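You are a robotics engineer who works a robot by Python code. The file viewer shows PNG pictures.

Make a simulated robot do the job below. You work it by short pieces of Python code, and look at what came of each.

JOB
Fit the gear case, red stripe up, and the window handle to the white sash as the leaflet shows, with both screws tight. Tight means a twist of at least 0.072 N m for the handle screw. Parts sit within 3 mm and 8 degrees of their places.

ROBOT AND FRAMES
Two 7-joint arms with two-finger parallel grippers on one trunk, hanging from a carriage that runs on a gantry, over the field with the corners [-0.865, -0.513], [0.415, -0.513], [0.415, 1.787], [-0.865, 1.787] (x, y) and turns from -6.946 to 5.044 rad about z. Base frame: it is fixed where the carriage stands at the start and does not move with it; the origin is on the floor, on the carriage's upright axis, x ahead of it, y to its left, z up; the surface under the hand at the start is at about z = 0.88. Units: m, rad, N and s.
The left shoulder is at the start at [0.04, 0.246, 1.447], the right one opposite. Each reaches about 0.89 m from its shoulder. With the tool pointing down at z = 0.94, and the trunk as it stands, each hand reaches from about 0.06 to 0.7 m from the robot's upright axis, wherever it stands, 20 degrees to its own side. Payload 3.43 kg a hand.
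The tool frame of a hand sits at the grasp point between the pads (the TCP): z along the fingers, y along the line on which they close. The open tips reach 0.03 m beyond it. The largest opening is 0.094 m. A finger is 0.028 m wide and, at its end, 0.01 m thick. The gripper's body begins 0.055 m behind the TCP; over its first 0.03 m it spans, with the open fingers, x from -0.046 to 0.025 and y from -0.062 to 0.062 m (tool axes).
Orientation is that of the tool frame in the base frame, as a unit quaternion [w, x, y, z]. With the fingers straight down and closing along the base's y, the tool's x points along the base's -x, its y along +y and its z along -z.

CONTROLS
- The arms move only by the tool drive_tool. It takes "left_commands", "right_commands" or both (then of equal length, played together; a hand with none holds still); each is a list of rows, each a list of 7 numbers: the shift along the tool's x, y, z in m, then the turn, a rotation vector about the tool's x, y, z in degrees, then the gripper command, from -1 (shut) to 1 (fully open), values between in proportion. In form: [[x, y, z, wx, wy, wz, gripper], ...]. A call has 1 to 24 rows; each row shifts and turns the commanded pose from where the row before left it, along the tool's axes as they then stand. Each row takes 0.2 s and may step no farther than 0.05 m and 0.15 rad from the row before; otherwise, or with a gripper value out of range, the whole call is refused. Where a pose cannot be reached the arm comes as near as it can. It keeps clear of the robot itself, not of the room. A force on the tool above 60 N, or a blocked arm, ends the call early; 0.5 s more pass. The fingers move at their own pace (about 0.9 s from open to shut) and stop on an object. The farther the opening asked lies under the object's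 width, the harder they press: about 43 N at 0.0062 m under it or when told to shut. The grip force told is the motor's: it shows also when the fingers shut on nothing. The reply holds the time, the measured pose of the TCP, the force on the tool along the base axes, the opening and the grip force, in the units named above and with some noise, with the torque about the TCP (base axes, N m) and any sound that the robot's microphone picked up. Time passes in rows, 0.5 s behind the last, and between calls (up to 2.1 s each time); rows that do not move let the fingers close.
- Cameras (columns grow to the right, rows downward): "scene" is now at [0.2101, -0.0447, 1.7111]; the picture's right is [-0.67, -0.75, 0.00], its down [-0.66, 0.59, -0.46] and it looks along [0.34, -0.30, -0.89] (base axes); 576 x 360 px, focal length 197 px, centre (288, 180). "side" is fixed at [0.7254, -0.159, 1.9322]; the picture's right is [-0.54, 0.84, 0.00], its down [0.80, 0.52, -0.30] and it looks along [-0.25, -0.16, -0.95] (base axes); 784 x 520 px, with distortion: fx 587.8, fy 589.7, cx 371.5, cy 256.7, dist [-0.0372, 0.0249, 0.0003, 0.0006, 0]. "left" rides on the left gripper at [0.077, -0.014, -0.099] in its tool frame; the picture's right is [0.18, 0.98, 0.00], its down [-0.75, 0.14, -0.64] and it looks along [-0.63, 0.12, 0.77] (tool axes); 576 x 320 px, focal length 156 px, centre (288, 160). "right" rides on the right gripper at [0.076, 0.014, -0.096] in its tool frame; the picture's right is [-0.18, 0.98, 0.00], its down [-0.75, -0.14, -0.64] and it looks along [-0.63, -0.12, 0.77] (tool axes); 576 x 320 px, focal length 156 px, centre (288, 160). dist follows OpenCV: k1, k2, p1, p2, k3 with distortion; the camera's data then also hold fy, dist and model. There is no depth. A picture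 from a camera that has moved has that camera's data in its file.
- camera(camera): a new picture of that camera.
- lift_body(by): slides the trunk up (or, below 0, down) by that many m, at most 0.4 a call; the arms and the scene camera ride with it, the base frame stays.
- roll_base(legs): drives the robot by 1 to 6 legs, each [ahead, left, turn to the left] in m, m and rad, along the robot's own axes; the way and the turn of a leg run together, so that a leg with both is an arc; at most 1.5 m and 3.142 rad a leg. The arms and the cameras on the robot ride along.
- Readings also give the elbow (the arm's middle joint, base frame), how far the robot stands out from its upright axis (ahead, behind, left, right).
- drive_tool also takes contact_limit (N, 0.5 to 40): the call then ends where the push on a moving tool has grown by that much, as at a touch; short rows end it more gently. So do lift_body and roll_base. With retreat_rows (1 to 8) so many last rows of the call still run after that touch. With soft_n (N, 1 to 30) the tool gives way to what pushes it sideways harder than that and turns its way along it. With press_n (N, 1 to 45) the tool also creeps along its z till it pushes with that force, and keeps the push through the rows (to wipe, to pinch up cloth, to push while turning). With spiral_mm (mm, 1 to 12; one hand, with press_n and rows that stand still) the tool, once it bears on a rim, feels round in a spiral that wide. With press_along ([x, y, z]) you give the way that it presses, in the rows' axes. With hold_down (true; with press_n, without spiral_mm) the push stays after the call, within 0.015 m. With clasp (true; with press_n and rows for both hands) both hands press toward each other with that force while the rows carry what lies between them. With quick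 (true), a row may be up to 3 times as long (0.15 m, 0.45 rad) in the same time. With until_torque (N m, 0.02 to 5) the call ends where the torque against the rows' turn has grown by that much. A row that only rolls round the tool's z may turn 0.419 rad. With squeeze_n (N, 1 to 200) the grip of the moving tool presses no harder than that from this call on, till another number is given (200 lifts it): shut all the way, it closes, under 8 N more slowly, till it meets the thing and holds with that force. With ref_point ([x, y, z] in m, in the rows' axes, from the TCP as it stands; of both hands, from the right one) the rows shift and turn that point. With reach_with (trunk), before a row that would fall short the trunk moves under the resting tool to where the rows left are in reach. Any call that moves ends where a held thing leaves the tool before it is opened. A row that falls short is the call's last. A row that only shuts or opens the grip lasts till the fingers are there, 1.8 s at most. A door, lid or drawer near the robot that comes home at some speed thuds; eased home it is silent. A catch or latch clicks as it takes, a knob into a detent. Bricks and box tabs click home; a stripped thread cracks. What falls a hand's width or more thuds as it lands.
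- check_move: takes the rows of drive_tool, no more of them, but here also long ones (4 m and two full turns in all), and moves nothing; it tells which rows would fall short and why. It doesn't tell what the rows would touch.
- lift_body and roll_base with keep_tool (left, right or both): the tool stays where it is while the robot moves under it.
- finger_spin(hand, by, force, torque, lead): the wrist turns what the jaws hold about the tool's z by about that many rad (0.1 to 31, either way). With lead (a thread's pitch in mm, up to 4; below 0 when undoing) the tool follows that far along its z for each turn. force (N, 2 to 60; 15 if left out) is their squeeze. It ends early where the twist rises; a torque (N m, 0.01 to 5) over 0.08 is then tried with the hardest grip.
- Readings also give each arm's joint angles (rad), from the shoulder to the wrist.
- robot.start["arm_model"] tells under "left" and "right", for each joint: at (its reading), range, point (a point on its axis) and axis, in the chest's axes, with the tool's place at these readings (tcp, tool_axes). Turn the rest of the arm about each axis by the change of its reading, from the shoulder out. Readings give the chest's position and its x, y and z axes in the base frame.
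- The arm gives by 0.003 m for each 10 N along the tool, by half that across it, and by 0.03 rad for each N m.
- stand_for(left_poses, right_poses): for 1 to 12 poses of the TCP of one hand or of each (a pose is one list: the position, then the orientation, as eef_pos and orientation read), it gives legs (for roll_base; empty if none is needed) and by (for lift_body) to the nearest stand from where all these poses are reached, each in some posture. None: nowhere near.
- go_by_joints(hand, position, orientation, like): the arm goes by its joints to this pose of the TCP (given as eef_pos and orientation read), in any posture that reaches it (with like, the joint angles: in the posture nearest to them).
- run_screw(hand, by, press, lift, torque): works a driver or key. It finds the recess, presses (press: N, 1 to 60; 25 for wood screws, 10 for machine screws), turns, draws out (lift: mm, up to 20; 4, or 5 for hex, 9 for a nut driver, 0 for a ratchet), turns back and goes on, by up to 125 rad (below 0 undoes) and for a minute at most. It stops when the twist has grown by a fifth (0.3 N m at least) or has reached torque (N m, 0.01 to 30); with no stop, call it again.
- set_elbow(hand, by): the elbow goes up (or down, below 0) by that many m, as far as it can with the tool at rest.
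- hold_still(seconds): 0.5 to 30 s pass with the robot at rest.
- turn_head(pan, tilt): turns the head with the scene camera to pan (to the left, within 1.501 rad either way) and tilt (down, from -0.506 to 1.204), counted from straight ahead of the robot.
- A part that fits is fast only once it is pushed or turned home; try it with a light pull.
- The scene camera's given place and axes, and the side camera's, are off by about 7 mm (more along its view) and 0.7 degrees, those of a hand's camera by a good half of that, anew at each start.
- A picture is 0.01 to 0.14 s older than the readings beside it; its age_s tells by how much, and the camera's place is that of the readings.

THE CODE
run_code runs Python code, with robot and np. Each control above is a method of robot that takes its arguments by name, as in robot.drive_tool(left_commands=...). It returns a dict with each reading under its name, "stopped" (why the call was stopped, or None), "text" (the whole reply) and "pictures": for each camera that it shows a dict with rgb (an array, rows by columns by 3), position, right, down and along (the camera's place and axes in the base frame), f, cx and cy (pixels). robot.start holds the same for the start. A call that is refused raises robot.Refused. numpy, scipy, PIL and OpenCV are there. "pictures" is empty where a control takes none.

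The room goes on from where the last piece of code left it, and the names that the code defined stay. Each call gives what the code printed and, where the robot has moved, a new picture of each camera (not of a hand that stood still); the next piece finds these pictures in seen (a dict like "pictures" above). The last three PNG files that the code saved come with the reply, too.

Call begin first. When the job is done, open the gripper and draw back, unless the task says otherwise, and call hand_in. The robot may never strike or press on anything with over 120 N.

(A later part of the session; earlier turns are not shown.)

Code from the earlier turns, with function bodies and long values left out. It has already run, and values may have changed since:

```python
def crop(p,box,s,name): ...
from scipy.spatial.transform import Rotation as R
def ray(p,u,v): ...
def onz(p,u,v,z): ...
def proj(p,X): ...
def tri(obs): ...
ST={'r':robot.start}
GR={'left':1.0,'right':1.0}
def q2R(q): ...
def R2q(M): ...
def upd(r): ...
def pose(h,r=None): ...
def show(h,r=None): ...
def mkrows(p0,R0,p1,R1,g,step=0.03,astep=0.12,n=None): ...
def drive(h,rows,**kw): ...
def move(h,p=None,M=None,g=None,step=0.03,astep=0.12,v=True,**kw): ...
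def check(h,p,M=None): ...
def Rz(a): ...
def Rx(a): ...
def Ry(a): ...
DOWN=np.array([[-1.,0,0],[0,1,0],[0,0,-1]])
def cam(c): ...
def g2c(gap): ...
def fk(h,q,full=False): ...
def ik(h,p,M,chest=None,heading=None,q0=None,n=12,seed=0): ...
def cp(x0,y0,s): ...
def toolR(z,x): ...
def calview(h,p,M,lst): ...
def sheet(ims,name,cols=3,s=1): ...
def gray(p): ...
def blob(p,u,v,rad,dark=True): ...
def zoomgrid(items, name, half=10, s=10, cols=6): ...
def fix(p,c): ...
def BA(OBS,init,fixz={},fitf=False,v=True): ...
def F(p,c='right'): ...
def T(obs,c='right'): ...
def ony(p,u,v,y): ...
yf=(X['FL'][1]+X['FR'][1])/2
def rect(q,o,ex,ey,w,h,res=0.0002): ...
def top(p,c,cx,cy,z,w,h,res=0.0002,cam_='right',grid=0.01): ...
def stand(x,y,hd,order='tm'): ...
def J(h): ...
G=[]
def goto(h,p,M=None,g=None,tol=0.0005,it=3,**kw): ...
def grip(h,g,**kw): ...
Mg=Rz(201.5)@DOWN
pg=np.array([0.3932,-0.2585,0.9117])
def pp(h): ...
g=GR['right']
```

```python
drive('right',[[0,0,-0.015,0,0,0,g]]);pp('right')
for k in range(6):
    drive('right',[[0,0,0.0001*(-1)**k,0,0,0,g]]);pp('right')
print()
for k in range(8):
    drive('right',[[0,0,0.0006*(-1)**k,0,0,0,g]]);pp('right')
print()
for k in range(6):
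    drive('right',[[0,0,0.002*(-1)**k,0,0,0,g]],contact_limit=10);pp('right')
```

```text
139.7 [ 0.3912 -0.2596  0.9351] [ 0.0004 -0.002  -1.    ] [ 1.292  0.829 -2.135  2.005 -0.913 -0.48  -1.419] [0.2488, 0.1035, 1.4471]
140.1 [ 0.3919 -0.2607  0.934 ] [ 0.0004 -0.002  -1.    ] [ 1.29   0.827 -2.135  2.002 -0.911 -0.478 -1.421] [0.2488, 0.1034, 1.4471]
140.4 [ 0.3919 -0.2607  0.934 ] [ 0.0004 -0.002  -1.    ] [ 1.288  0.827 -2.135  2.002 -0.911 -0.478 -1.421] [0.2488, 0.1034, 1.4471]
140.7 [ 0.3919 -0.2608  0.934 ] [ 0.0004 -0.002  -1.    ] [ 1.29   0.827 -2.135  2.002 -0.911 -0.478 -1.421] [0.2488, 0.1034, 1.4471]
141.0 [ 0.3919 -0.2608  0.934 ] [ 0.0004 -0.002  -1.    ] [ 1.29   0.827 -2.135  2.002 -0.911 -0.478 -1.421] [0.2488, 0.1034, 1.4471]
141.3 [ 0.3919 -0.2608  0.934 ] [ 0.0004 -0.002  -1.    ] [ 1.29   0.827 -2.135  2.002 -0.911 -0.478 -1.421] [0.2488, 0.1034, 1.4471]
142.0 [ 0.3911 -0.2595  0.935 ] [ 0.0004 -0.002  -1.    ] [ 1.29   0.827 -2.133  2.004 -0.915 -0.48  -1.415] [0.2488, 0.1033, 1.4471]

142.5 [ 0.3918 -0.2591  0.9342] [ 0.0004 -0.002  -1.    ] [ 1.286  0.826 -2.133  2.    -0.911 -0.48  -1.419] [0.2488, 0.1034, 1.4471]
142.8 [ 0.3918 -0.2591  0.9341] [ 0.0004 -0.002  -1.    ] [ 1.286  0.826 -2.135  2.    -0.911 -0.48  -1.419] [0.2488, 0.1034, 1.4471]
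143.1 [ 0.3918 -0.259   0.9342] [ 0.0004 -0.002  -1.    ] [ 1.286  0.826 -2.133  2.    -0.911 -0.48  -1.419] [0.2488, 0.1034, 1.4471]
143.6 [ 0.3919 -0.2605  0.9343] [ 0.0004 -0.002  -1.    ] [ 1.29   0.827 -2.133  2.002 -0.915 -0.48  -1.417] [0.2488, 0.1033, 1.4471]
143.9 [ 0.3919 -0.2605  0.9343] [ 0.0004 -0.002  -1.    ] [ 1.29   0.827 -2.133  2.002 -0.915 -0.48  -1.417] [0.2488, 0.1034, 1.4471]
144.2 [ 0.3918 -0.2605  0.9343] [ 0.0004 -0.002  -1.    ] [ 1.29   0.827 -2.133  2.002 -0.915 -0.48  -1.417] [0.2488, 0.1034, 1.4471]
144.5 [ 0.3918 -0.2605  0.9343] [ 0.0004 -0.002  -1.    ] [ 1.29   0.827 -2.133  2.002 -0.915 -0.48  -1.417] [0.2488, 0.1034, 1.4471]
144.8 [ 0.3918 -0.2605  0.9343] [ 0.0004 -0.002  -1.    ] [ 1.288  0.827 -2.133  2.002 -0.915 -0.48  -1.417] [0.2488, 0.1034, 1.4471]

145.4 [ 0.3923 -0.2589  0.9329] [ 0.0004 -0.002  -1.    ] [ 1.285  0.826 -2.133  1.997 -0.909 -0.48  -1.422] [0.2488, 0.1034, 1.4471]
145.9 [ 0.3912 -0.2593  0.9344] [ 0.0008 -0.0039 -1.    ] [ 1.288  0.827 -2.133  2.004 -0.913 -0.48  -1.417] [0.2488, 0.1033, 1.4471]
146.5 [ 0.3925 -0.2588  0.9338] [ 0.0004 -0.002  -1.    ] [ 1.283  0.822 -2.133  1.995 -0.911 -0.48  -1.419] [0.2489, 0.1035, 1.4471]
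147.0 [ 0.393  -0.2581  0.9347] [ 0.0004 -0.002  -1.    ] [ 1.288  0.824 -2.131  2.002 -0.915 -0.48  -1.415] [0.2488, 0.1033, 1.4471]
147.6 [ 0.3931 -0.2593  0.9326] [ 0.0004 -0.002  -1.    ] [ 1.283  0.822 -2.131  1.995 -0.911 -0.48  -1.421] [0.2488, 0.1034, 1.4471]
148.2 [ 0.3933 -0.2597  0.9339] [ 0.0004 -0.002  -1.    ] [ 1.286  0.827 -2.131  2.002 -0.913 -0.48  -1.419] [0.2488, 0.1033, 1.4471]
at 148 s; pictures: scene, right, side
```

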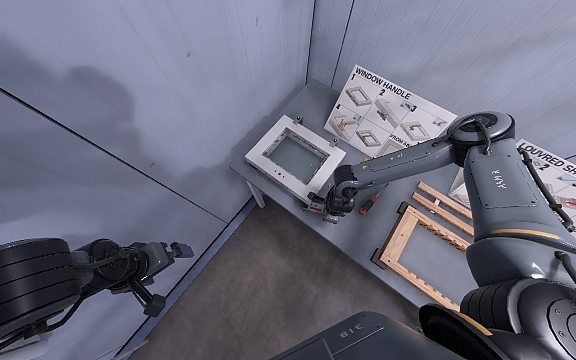

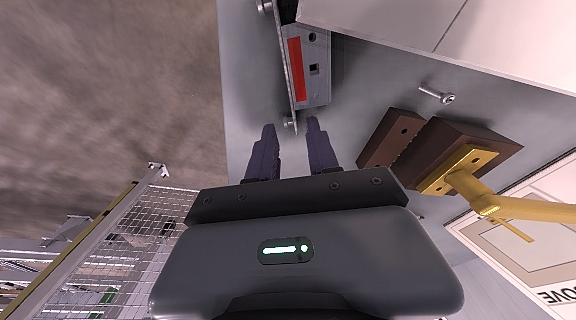

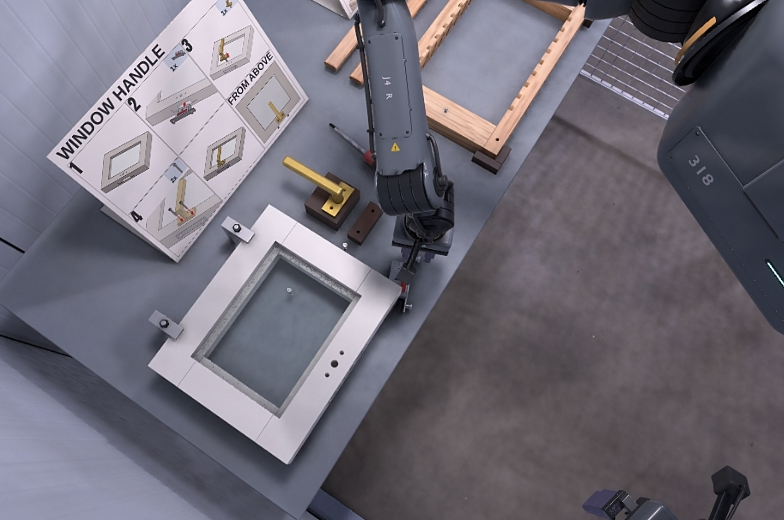

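```python
CMD={}
def reset(h=None):
    for k in ([h] if h else ['left','right']):
        p,M=pose(k);CMD[k]=[p,M,1]
reset()
def orth(M):
    U,_,Vt=np.linalg.svd(M);return U@Vt
def drive(h,rows,learn=True,**kw):
    r=None
    for i in range(0,len(rows),24):
        ch=rows[i:i+24]
        r=upd(robot.drive_tool(**{h+'_commands':ch},**kw))
        GR[h]=ch[-1][6]
        p,M,n=CMD[h];p=p.copy()
        for w in ch:
            p=p+M@np.array(w[:3]);M=M@R.from_rotvec(np.radians(w[3:6])).as_matrix()
        pm,Mm=pose(h);dr=R.from_matrix(Mm@M.T).as_rotvec()
        short='out of reach' in r['text']
        special=any(k in kw for k in ['press_n','soft_n','ref_point','retreat_rows'])
        if r['stopped'] or short or special or np.linalg.norm(pm-p)>0.008 or np.linalg.norm(dr)>0.04: reset(h)
        else:
            moved=any(np.abs(w[:6]).max()>0 for w in np.array(ch))
            if learn and moved and np.linalg.norm(r[h+'_wrist_force'])<3.5:
                n=min(n+1,8);p=p+(pm-p)/n;M=orth(R.from_rotvec(dr/n).as_matrix()@M)
            CMD[h]=[p,M,n]
        if r['stopped']: print('STOPPED',r['stopped'][:110]);break
        if short: print([l for l in r['text'].split('\n') if 'reach' in l]);break
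    return r
def move(h,p=None,M=None,g=None,step=0.03,astep=0.12,v=True,**kw):
    p0,R0,_=CMD[h]
    p1=p0 if p is None else np.array(p,float); R1=R0 if M is None else M
    g=GR[h] if g is None else g
    r=drive(h,mkrows(p0,R0,p1,R1,g,step,astep),**kw)
    if v: show(h)
    return r
def goto(h,p,M=None,g=None,tol=0.0007,it=6,w=(1,1,0.5),**kw):
    M=CMD[h][1] if M is None else M
    r=move(h,p,M,g,v=False,**kw)
    for k in range(it):
        p0,R0=pose(h)
        if r['stopped'] or 'out of reach' in r['text'] or np.linalg.norm((p0-np.array(p))*w)<tol: break
        pc,Rc,_=CMD[h]
        rows=mkrows(pc,Rc,np.array(p,float)+[0,0,0.0015],M,GR[h])+mkrows(np.array(p,float)+[0,0,0.0015],M,np.array(p,float),M,GR[h])
        r=drive(h,rows)
    show(h);return r
def stand(x,y,hd,order='tm'):
    x0,y0,h0=ST['r']['robot x, y, heading']
    if order=='tm':
        legs=[[0,0,float(hd-h0)]]; d=Rz(np.degrees(hd)).T@np.array([x-x0,y-y0,0]); legs.append([float(d[0]),float(d[1]),0])
    else:
        d=Rz(np.degrees(h0)).T@np.array([x-x0,y-y0,0]); legs=[[float(d[0]),float(d[1]),0],[0,0,float(hd-h0)]]
    legs=[l for l in legs if np.abs(l).max()>0.003]
    r=upd(robot.roll_base(legs=legs));reset();print('stand',r['robot x, y, heading'],r['stopped'],r['chest position']);return r
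pg=np.array([0.3925,-0.2588,0.9125])
goto('right',pg+[0,0,0.018],Mg,it=2)
goto('right',pg,Mg,step=0.01,tol=0.001)
grip('right',-1,squeeze_n=40)
G.append(cam('right'));crop(G[-1],(220,20,380,170),6,'a.png')
```

```text
right t 150.1 p [ 0.3929 -0.258   0.9313] z [ 0.0032  0.0047 -1.    ] y [ 0.3675 -0.93   -0.0032] F [0.1, -0.3, 0.6] M [0.0, -0.01, 0.02] gap 0.0299 0.1 stop None
right t 150.9 p [ 0.3924 -0.2585  0.9137] z [ 0.0032  0.0047 -1.    ] y [ 0.3675 -0.93   -0.0032] F [0.0, 0.1, 1.0] M [-0.01, 0.03, 0.01] gap 0.0299 0.1 stop None
right t 151.8 p [ 0.392  -0.2584  0.9134] z [ 0.0055  0.0031 -1.    ] y [ 0.3675 -0.93   -0.0008] F [1.0, 0.8, -0.4] M [0.02, -0.02, -0.01] gap 0.0133 42.2 stop None
at 152 s; pictures: scene, right, side, a.png
```

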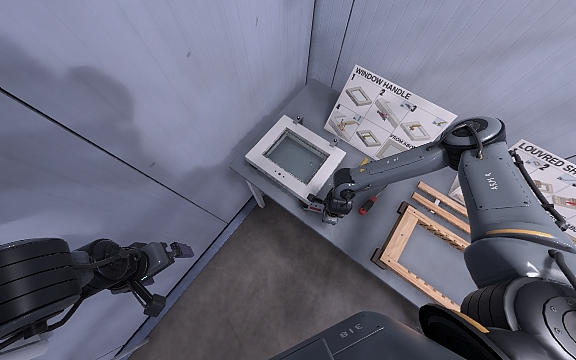

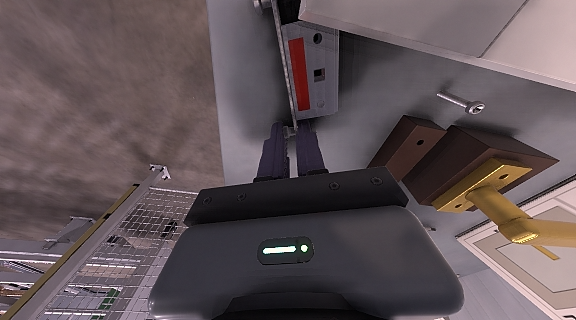

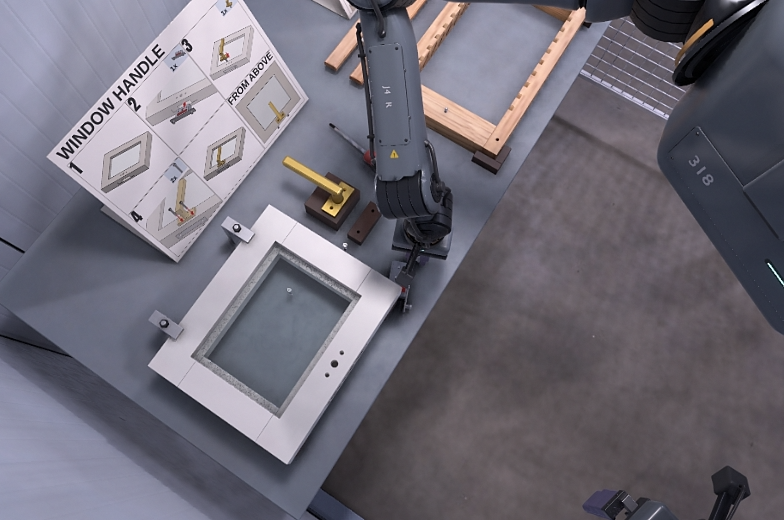

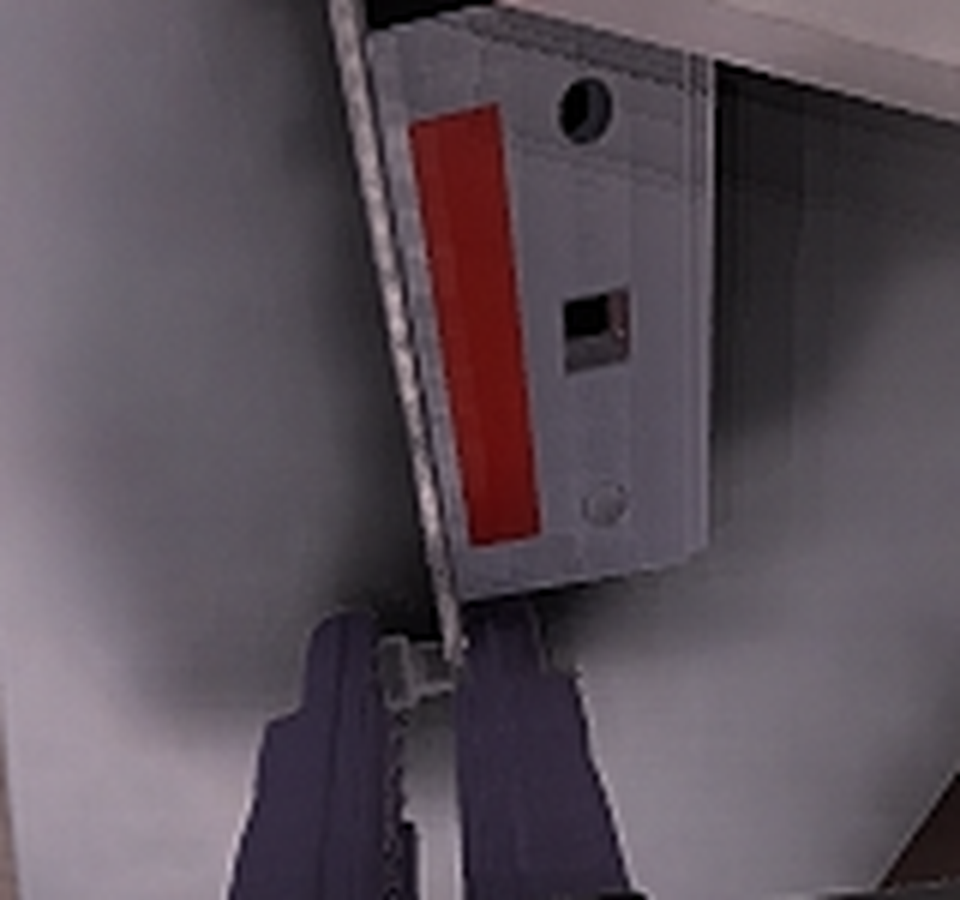

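```python
move('right',pg+[0,0,0.007],step=0.004)
move('right',pg+[-0.03,0.008,0.007],step=0.01,contact_limit=8)
move('right',pg+[-0.03,0.008,0.04],step=0.015,contact_limit=8)
Mi=Rz(180)@DOWN
move('right',[0.37,-0.185,0.96],Mi,step=0.02)
goto('right',[0.597,-0.185,0.96],Mi,step=0.03)
upd(robot.hold_still(seconds=0.6));show('right')
p=cam('right');p['tcp']=pose('right');G.append(p)
crop(p,(220,0,400,170),6,'a.png')
```

```text
right t 152.6 p [ 0.3914 -0.2576  0.92  ] z [-0.0004  0.002  -1.    ] y [ 0.3675 -0.93   -0.002 ] F [-0.4, -0.2, -0.7] M [-0.02, 0.04, 0.01] gap 0.0133 43.0 stop None
right t 154.3 p [ 0.3609 -0.251   0.9182] z [-0.0004  0.002  -1.    ] y [ 0.3675 -0.93   -0.002 ] F [-0.7, -0.4, -1.3] M [0.02, 0.08, 0.01] gap 0.0133 43.1 stop None
right t 156.0 p [ 0.3604 -0.2501  0.9532] z [ 0.0016  0.0023 -1.    ] y [ 0.3675 -0.93   -0.0016] F [0.4, -0.7, -1.3] M [0.01, 0.09, 0.01] gap 0.0133 42.7 stop None
right t 157.3 p [ 0.3712 -0.1846  0.9594] z [-0.004  0.002 -1.   ] y [ 0.002 -1.    -0.002] F [-1.1, 0.2, -0.4] M [0.04, 0.05, 0.01] gap 0.0133 43.4 stop None
right t 164.0 p [ 0.5978 -0.1837  0.9598] z [-0.006 -0.    -1.   ] y [ 0.002 -1.    -0.   ] F [-0.5, 0.5, -1.5] M [0.06, 0.05, 0.02] gap 0.0133 42.7 stop None
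right t 164.6 p [ 0.5978 -0.1839  0.9599] z [-0.006 -0.002 -1.   ] y [ 0.002 -1.     0.002] F [-0.1, -0.5, -1.7] M [-0.02, 0.08, 0.01] gap 0.0133 43.0 stop None
at 165 s; pictures: scene, right, side, a.png
```

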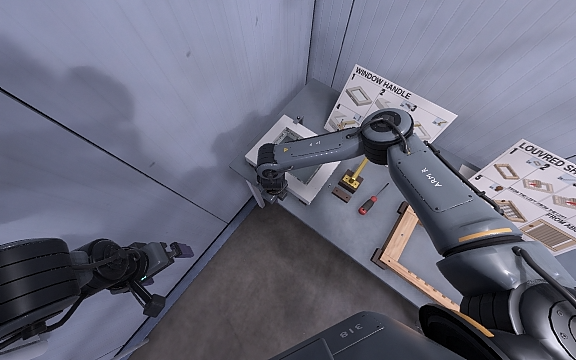

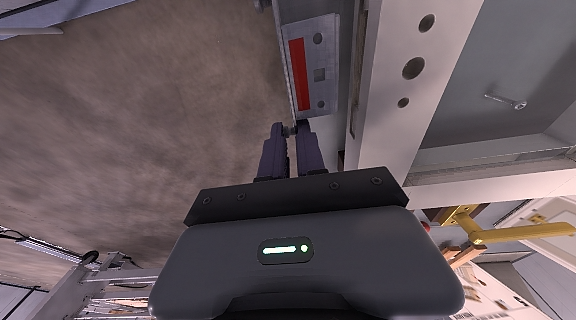

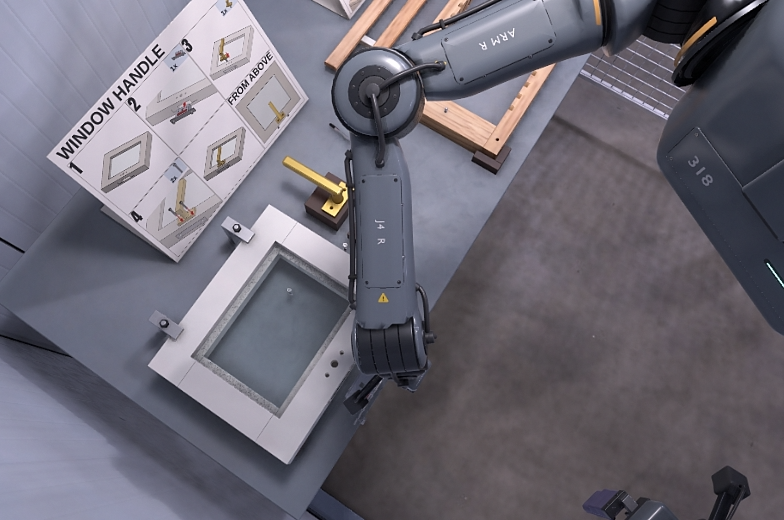

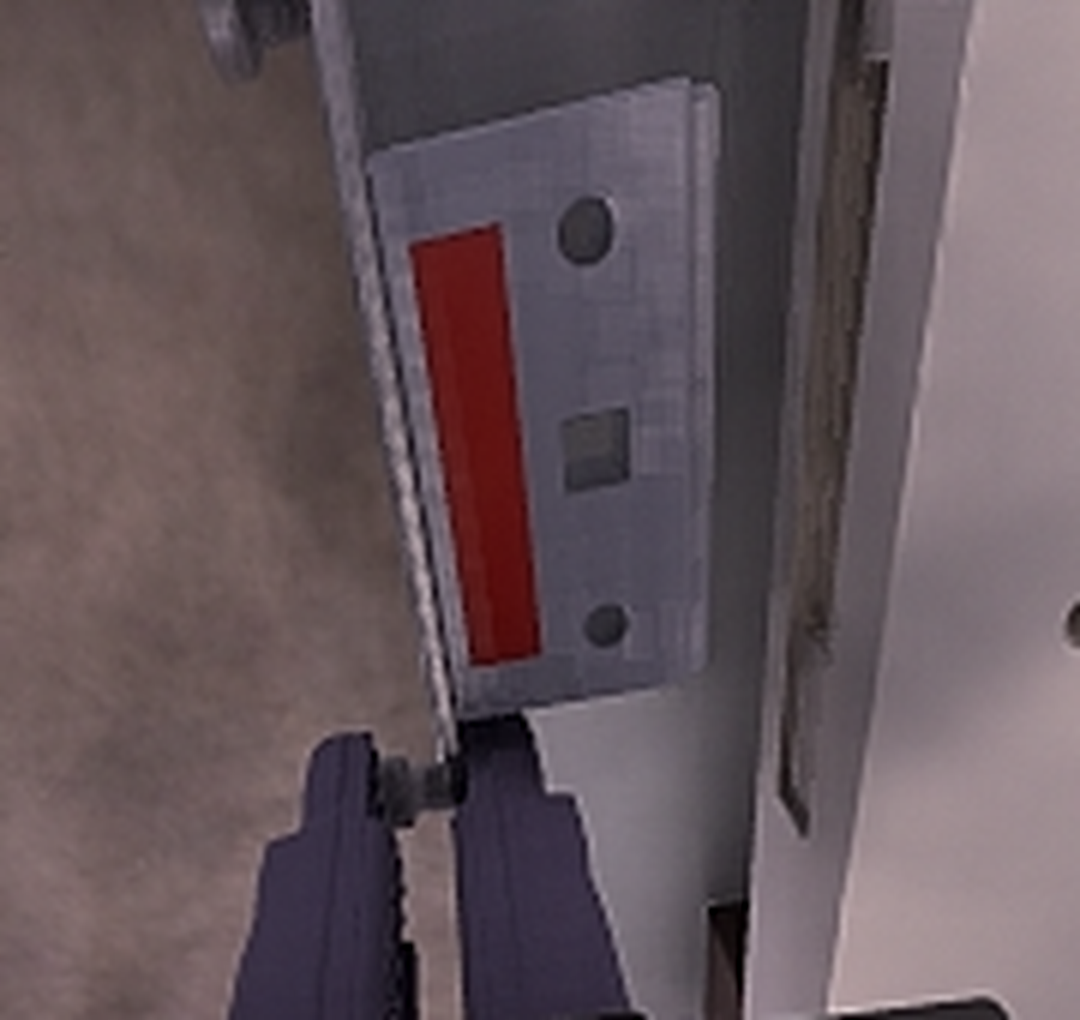

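```python
p=G[-1];q=F(p);t,M=p['tcp'];a=cp(220,0,6)
for dz in [0.018,0.0195,0.021]:
    z=t[2]-dz
    h2=onz(q,*a(585,231),z);sq=onz(q,*a(596,450),z);h0=onz(q,*a(605,625),z)
    print(dz,h0,sq,h2,np.linalg.norm(h2-h0),'back',onz(q,*a(706,665),z-0.001),onz(q,*a(717,88),z-0.001),'front',onz(q,*a(458,720),z),onz(q,*a(368,157),z))
for uv,rad in [((403.5,103),9),((413.5,68),15),((427,23),13)]:
    b=blob(p,*uv,rad);print(b,onz(q,*b,0.96))
for uv in [(820,632),(888,60),(805,835),(780,790)]: print(ony(q,*a(*uv),yf))
sheet([top(p,'right',0.645,-0.225,t[2]-0.0195,0.14,0.12,res=0.00015)],'a.png',cols=1)
```

```text
0.018 [ 0.6252 -0.2134  0.9419] [ 0.6473 -0.2134  0.9419] [ 0.6689 -0.2134  0.9419] 0.04371381501382871 back [ 0.6163 -0.2274  0.9409] [ 0.6779 -0.2274  0.9409] front [ 0.6149 -0.1913  0.9419] [ 0.6792 -0.1916  0.9419]
0.0195 [ 0.6246 -0.2136  0.9404] [ 0.6469 -0.2136  0.9404] [ 0.6688 -0.2136  0.9404] 0.04422464822850733 back [ 0.6156 -0.2278  0.9394] [ 0.6778 -0.2278  0.9394] front [ 0.6142 -0.1913  0.9404] [ 0.6792 -0.1916  0.9404]
0.021 [ 0.6239 -0.2138  0.9389] [ 0.6465 -0.2138  0.9389] [ 0.6687 -0.2138  0.9389] 0.044735481443186176 back [ 0.6148 -0.2282  0.9379] [ 0.6778 -0.2281  0.9379] front [ 0.6134 -0.1912  0.9389] [ 0.6792 -0.1915  0.9389]
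(403.25358877560836, 102.69357547048828) [ 0.623  -0.2682  0.96  ]
(413.3709664097938, 68.40131229723008) [ 0.6446 -0.2683  0.96  ]
(426.54729210961494, 23.435436189201248) [ 0.6659 -0.2683  0.96  ]
[ 0.6175 -0.2436  0.9393]
[ 0.6768 -0.2436  0.9423]
[ 0.5844 -0.2436  0.9416]
[ 0.5849 -0.2436  0.928 ]
at 165 s; pictures: a.png
```

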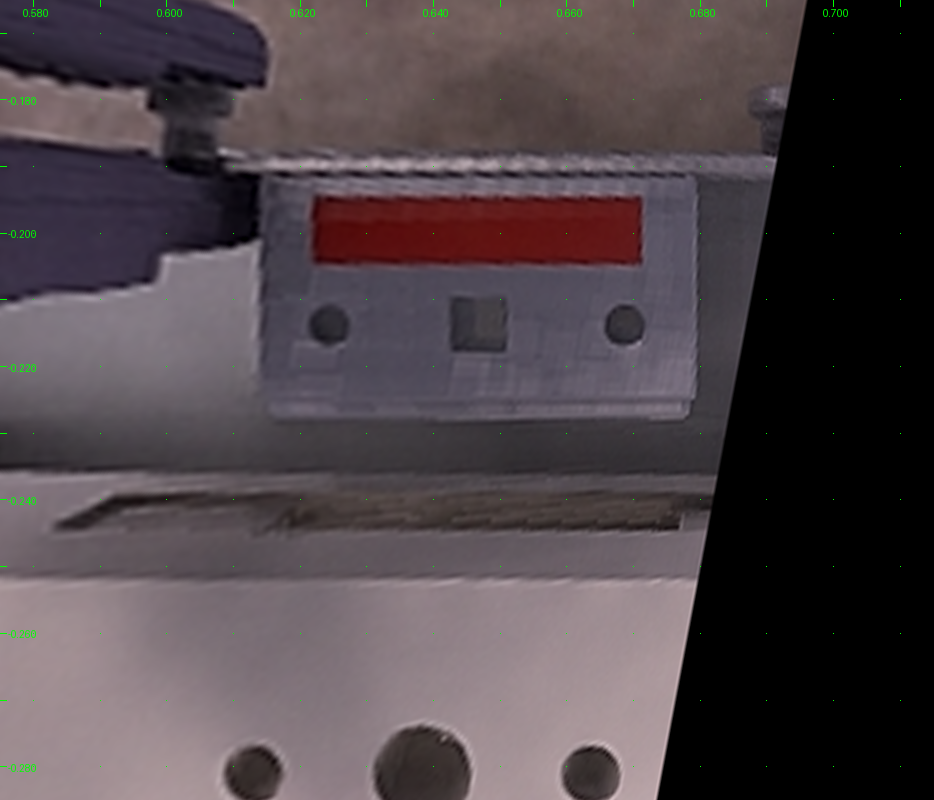

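```python
goto('right',[0.5949,-0.195,0.9597],Mi,tol=0.0006,w=(1,0.3,1))
r=move('right',[0.5949,-0.209,0.9597],Mi,step=0.002,contact_limit=5)
p=cam('right');crop(p,(220,0,400,170),6,'a.png')
```

```text
right t 165.2 p [ 0.5951 -0.1947  0.9598] z [-0.006 -0.002 -1.   ] y [ 0.002 -1.     0.002] F [1.3, -0.4, -1.8] M [0.01, 0.07, 0.04] gap 0.0133 42.9 stop None
STOPPED stopped in row 8 (right hand): the force on the tool changed by as much as was asked; the commanded pose now l
right t 167.3 p [ 0.5944 -0.2034  0.9586] z [-0.006  0.004 -1.   ] y [ 0.004 -1.    -0.004] F [-0.1, 1.1, -3.3] M [0.14, 0.08, 0.01] gap 0.0133 43.2 stop stopped in row 8 (right hand): the force on the tool changed by as much as was asked; the commanded pose now lies on the row's line, as far along as the tool got
at 167 s; pictures: scene, right, side, a.png
```

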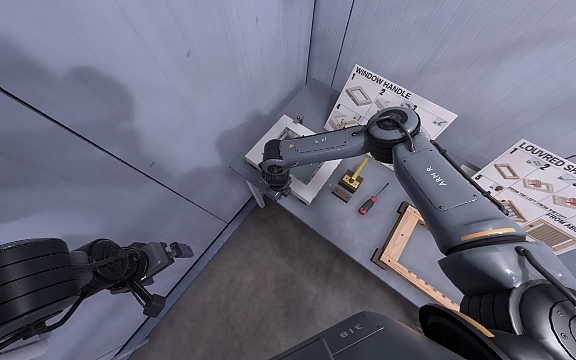

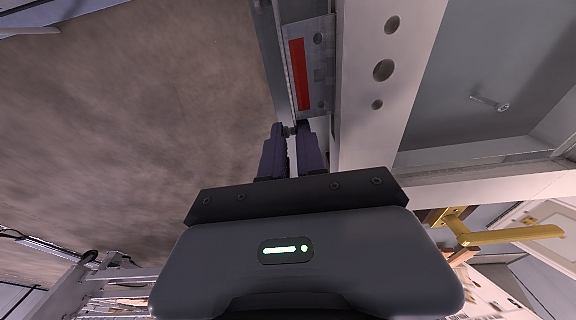

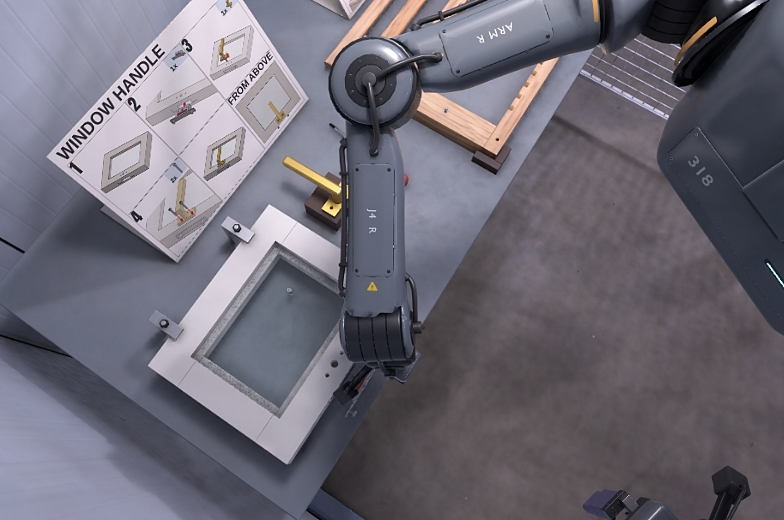

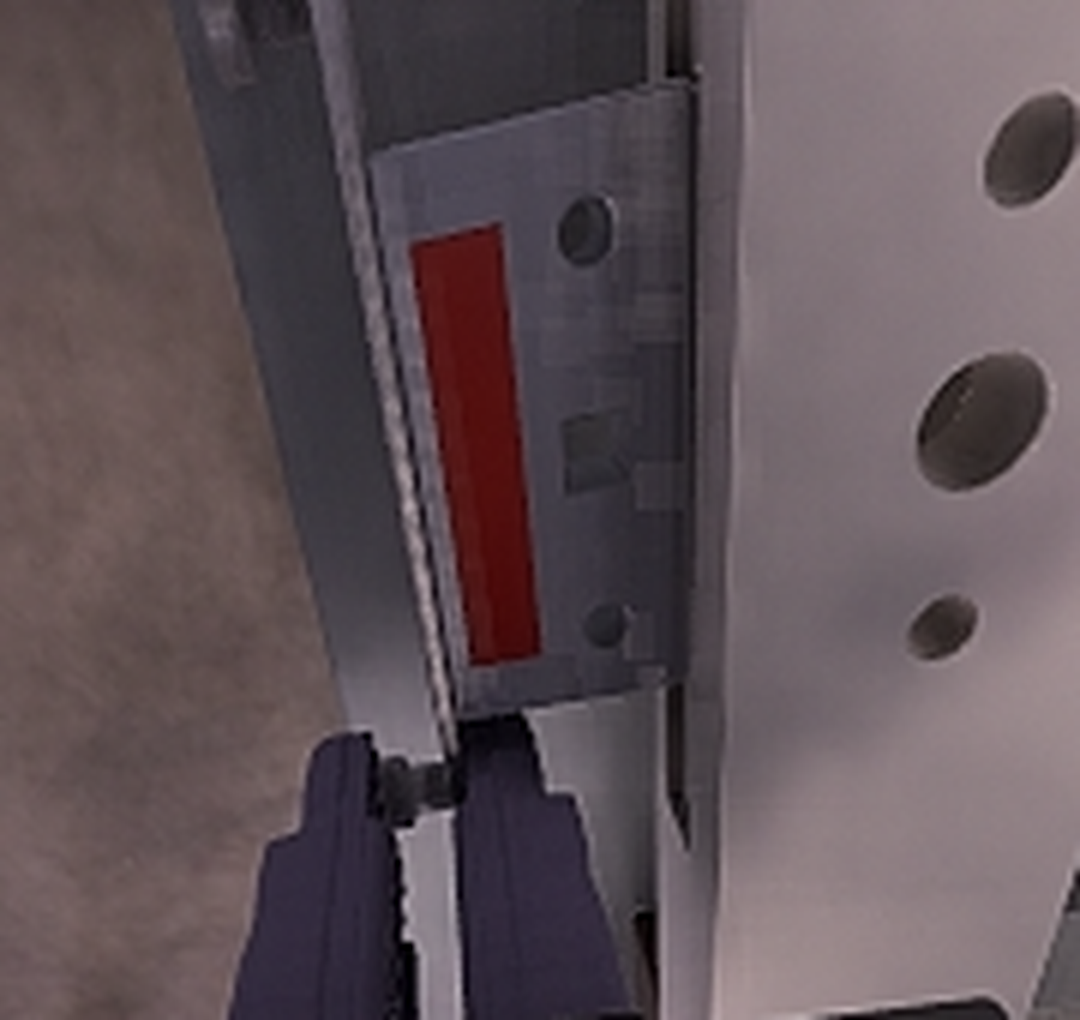

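```python
def still(h,s=0.6):
    upd(robot.hold_still(seconds=s));show(h)
r=move('right',[0.5948,-0.2025,0.9574],Mi,step=0.001);still('right')
r=move('right',[0.5948,-0.210,0.9574],Mi,step=0.002,contact_limit=6);still('right')
p=cam('right');crop(p,(220,0,400,170),6,'a.png')
```

```text
right t 167.9 p [ 0.5942 -0.2032  0.9582] z [ 0.006 -0.002 -1.   ] y [-0.    -1.     0.002] F [0.3, 1.7, -3.6] M [0.16, 0.26, 0.07] gap 0.0133 42.9 stop None
right t 168.5 p [ 0.5943 -0.2031  0.9583] z [ 0.006 -0.002 -1.   ] y [-0.002 -1.     0.002] F [-0.3, 1.3, -3.8] M [0.17, 0.22, 0.05] gap 0.0133 42.7 stop None
right t 169.7 p [ 0.5946 -0.2117  0.9573] z [ 0.012  -0.002  -0.9999] y [-0.004 -1.     0.002] F [-1.3, 0.1, -2.7] M [0.11, 0.13, -0.01] gap 0.0133 43.0 stop None
right t 170.3 p [ 0.5946 -0.2118  0.9573] z [ 0.012  -0.002  -0.9999] y [-0.004 -1.     0.002] F [-0.2, 0.3, -2.8] M [0.08, 0.09, 0.0] gap 0.0133 42.9 stop None
at 170 s; pictures: scene, right, side, a.png
```

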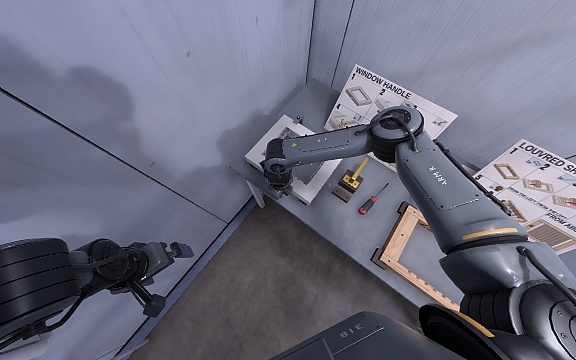

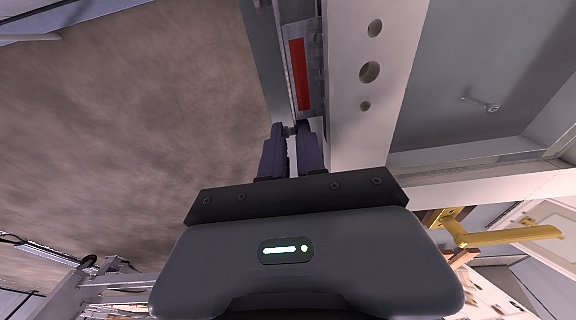

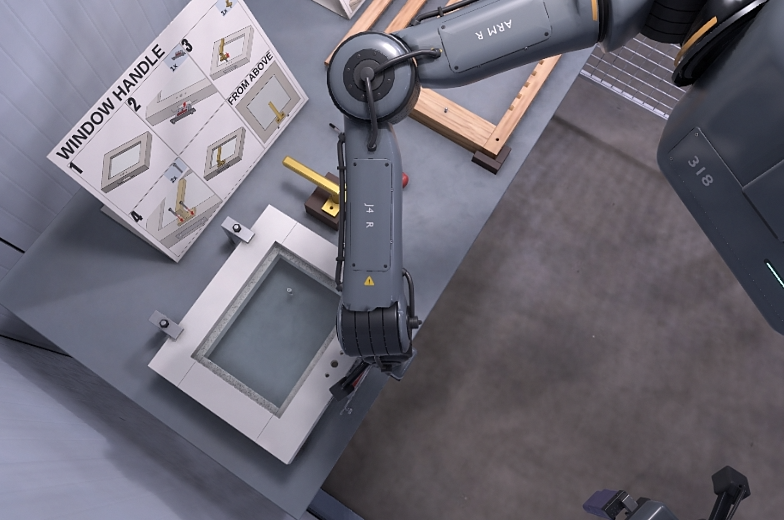

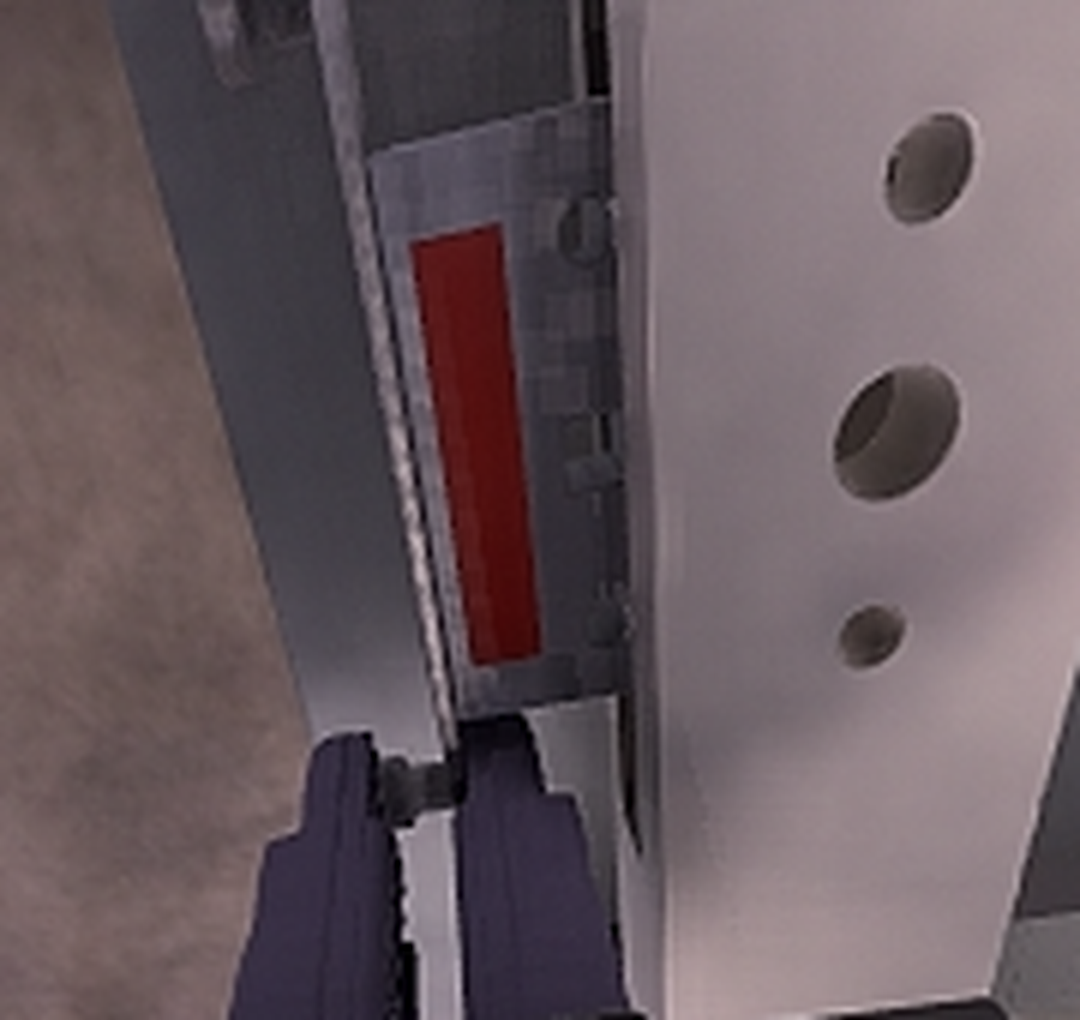

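```python
r=move('right',[0.5948,-0.226,0.9570],Mi,step=0.002,contact_limit=5);still('right')
p=cam('right');crop(p,(220,0,400,170),6,'a.png')
```

```text
STOPPED stopped in row 8 (right hand): the force on the tool changed by as much as was asked; the commanded pose now l
right t 172.5 p [ 0.5947 -0.222   0.9582] z [ 0.004 -0.004 -1.   ] y [-0.    -1.     0.004] F [-0.6, 1.5, -3.4] M [0.09, 0.13, 0.03] gap 0.0133 42.9 stop stopped in row 8 (right hand): the force on the tool changed by as much as was asked; the commanded pose now lies on the row's line, as far along as the tool got
right t 173.1 p [ 0.5947 -0.222   0.9582] z [ 0.004 -0.004 -1.   ] y [-0.    -1.     0.004] F [-0.1, 1.6, -3.1] M [0.1, 0.12, -0.02] gap 0.0133 42.8 stop None
at 173 s; pictures: scene, right, side, a.png
```

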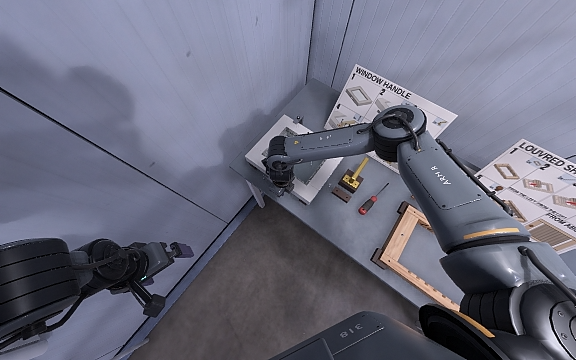

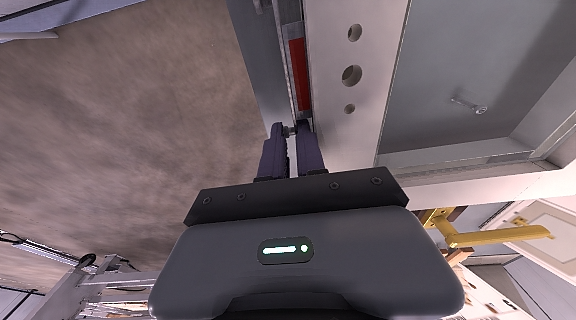

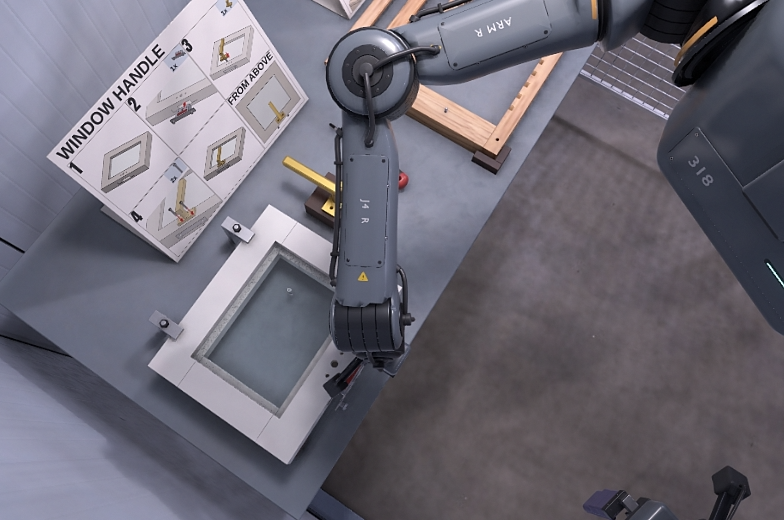

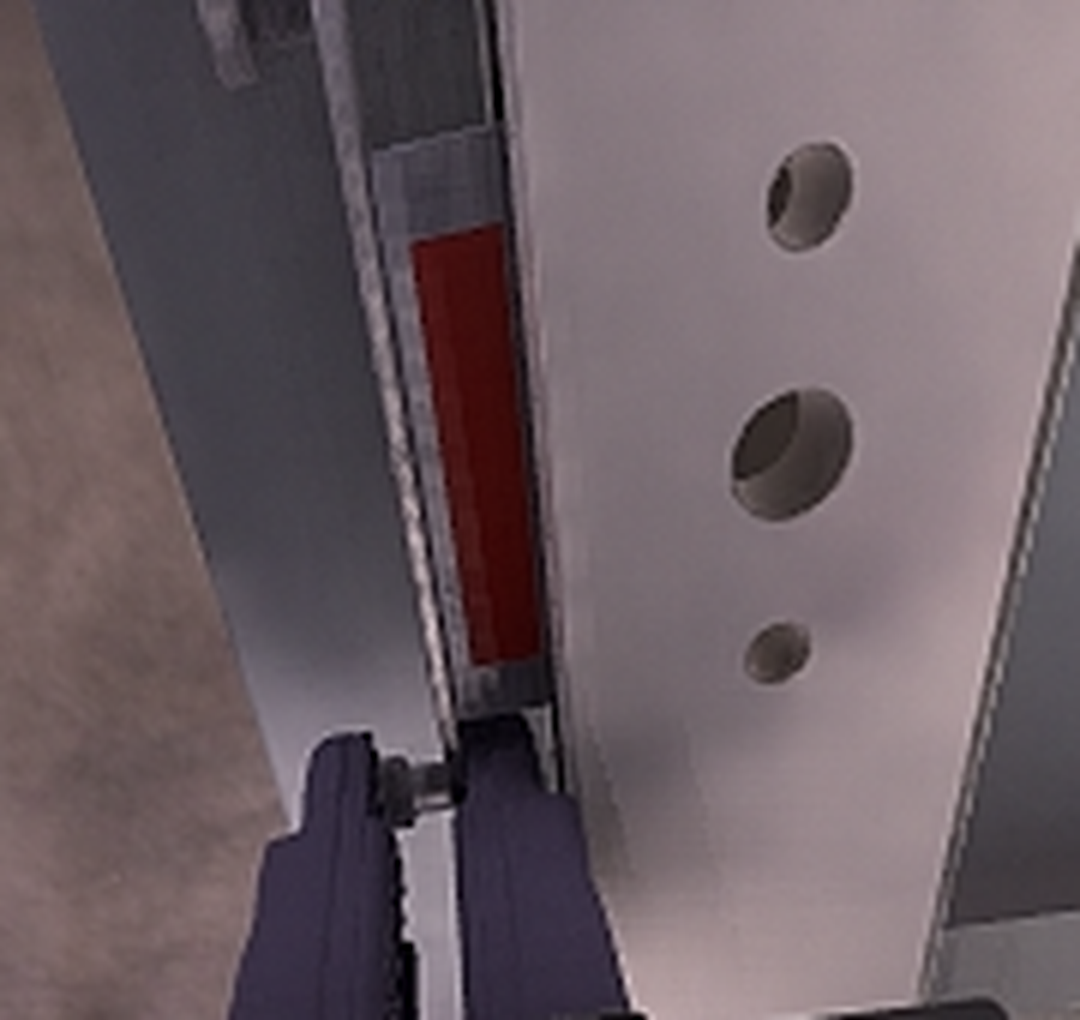

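```python
r=move('right',[0.5948,-0.2195,0.9575],Mi,step=0.002)
grip('right',g2c(0.0178))
r=move('right',[0.5948,-0.2192,0.975],Mi,step=0.004,contact_limit=6)
r=move('right',[0.5948,-0.217,1.0],Mi,step=0.01)
goto('right',[0.645,-0.200,1.0],Mi,g=-1,it=0)
p=cam('right');crop(p,(220,0,400,170),6,'a.png')
```

```text
right t 173.7 p [ 0.5947 -0.2198  0.9579] z [ 0.004 -0.004 -1.   ] y [-0.    -1.     0.004] F [-0.7, -0.2, -0.4] M [-0.02, 0.01, 0.02] gap 0.0133 42.4 stop None
right t 174.7 p [ 0.5958 -0.2193  0.9576] z [ 0.002  0.004 -1.   ] y [ 0.002 -1.    -0.004] F [0.3, 2.4, 0.1] M [-0.02, -0.01, 0.05] gap 0.0178 0.2 stop None
right t 176.2 p [ 0.5958 -0.2194  0.9762] z [ 0.     0.004 -1.   ] y [ 0.    -1.    -0.004] F [0.9, 0.2, -0.8] M [0.01, 0.01, 0.02] gap 0.018 0.1 stop None
right t 177.3 p [ 0.5953 -0.2177  0.9996] z [ 0.     0.002 -1.   ] y [ 0.    -1.    -0.002] F [-0.5, -0.3, -0.8] M [-0.01, -0.01, 0.03] gap 0.018 0.1 stop None
right t 178.2 p [ 0.6459 -0.1989  1.0017] z [ 0.     0.002 -1.   ] y [ 0.    -1.    -0.002] F [0.2, -0.3, 0.3] M [0.02, 0.01, 0.0] gap 0.0001 31.8 stop None
at 178 s; pictures: scene, right, side, a.png
```

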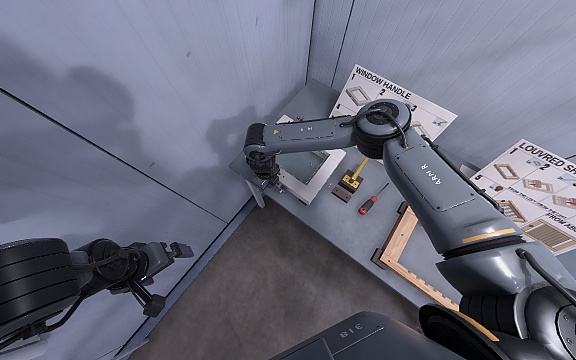

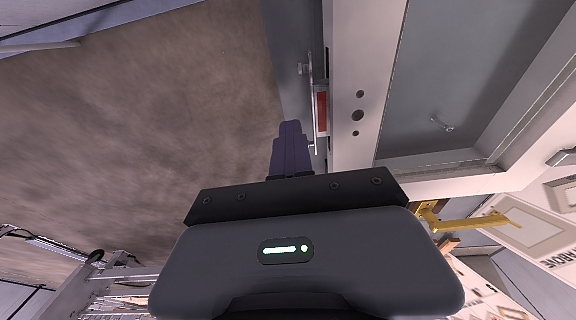

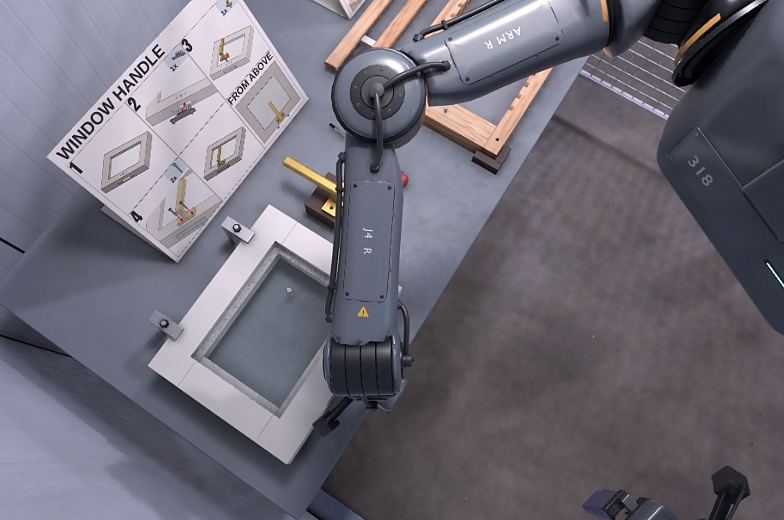

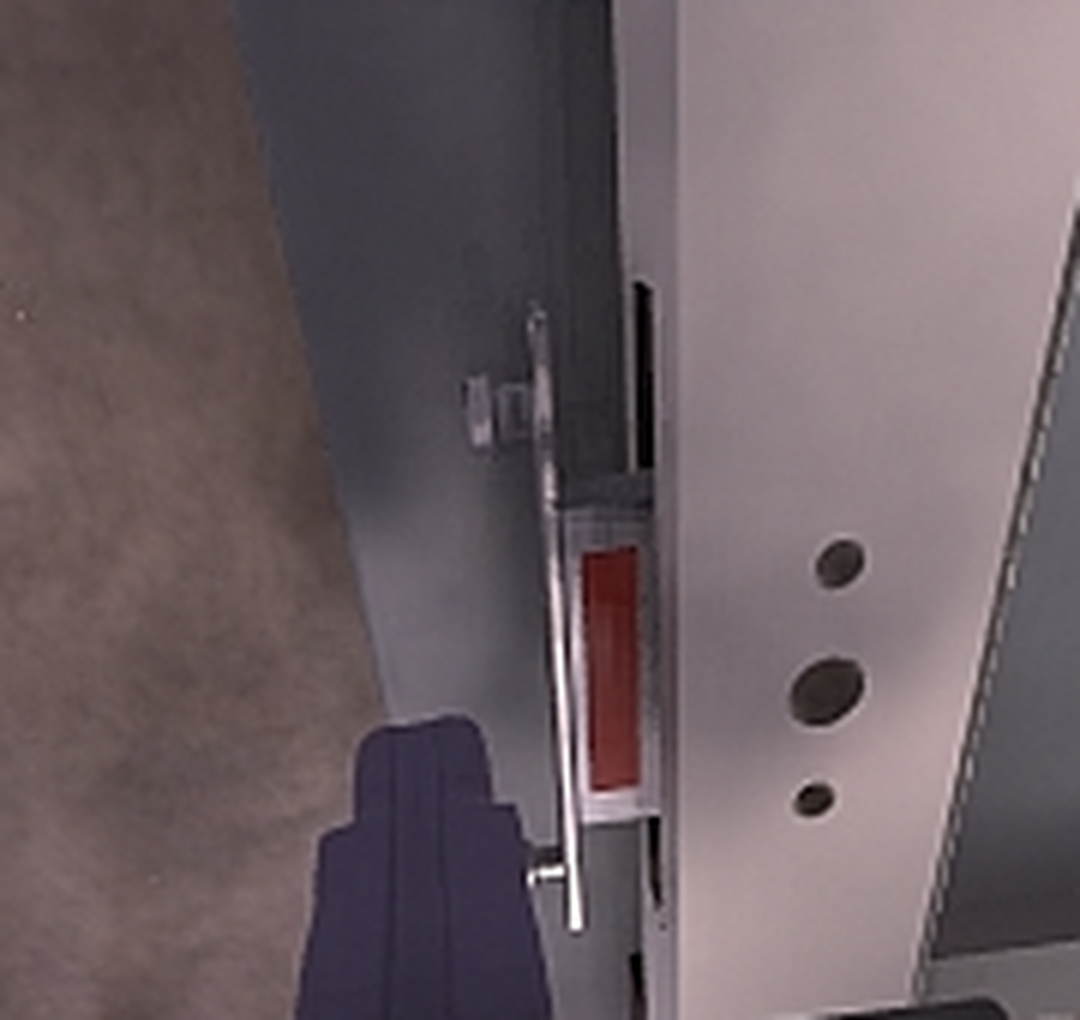

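```python
Mp=Rx(-20)@Mi
move('right',[0.645,-0.19,0.99],Mp)
move('right',[0.645,-0.192,0.957],Mp,step=0.015);J('right')
r=move('right',[0.645,-0.232,0.957],Mp,step=0.003,contact_limit=12);print(r['text'].split('\n')[-3:]);still('right')
p=cam('right');crop(p,(220,0,400,170),6,'a.png')
```

```text
right t 179.4 p [ 0.6439 -0.192   0.9909] z [-0.0043 -0.3426 -0.9395] y [-0.0013 -0.9395  0.3426] F [0.4, 0.8, -0.9] M [0.01, -0.01, -0.02] gap 0.0001 32.4 stop None
right t 180.5 p [ 0.6445 -0.1931  0.9569] z [-0.0043 -0.3426 -0.9395] y [-0.0013 -0.9395  0.3426] F [0.1, 0.6, 0.0] M [-0.01, -0.01, -0.02] gap 0.0001 31.5 stop None
right [ 1.37 -0.06 -2.11  1.18 -1.25 -0.24 -0.78] elbow [0.4669, -0.2557, 1.3639] []
right t 183.5 p [ 0.6442 -0.2253  0.9571] z [-0.0043 -0.3349 -0.9423] y [-0.0013 -0.9423  0.3349] F [-3.2, 9.0, 4.3] M [0.16, 0.05, -0.06] gap 0.0001 31.9 stop None
['chest position: [0.2494, 0.1051, 1.4466]', 'chest axes: [[0.8619, -0.507, -0.0007], [0.507, 0.8619, 0.0009], [0.0002, -0.0012, 1.0]]', 'head pan, tilt: [-0.398, 1.201]']
right t 184.1 p [ 0.6442 -0.2255  0.9571] z [-0.0043 -0.3312 -0.9436] y [-0.0013 -0.9436  0.3312] F [-2.2, 10.2, 5.0] M [0.14, 0.03, -0.04] gap 0.0001 31.2 stop None
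at 184 s; pictures: scene, right, side, a.png
```

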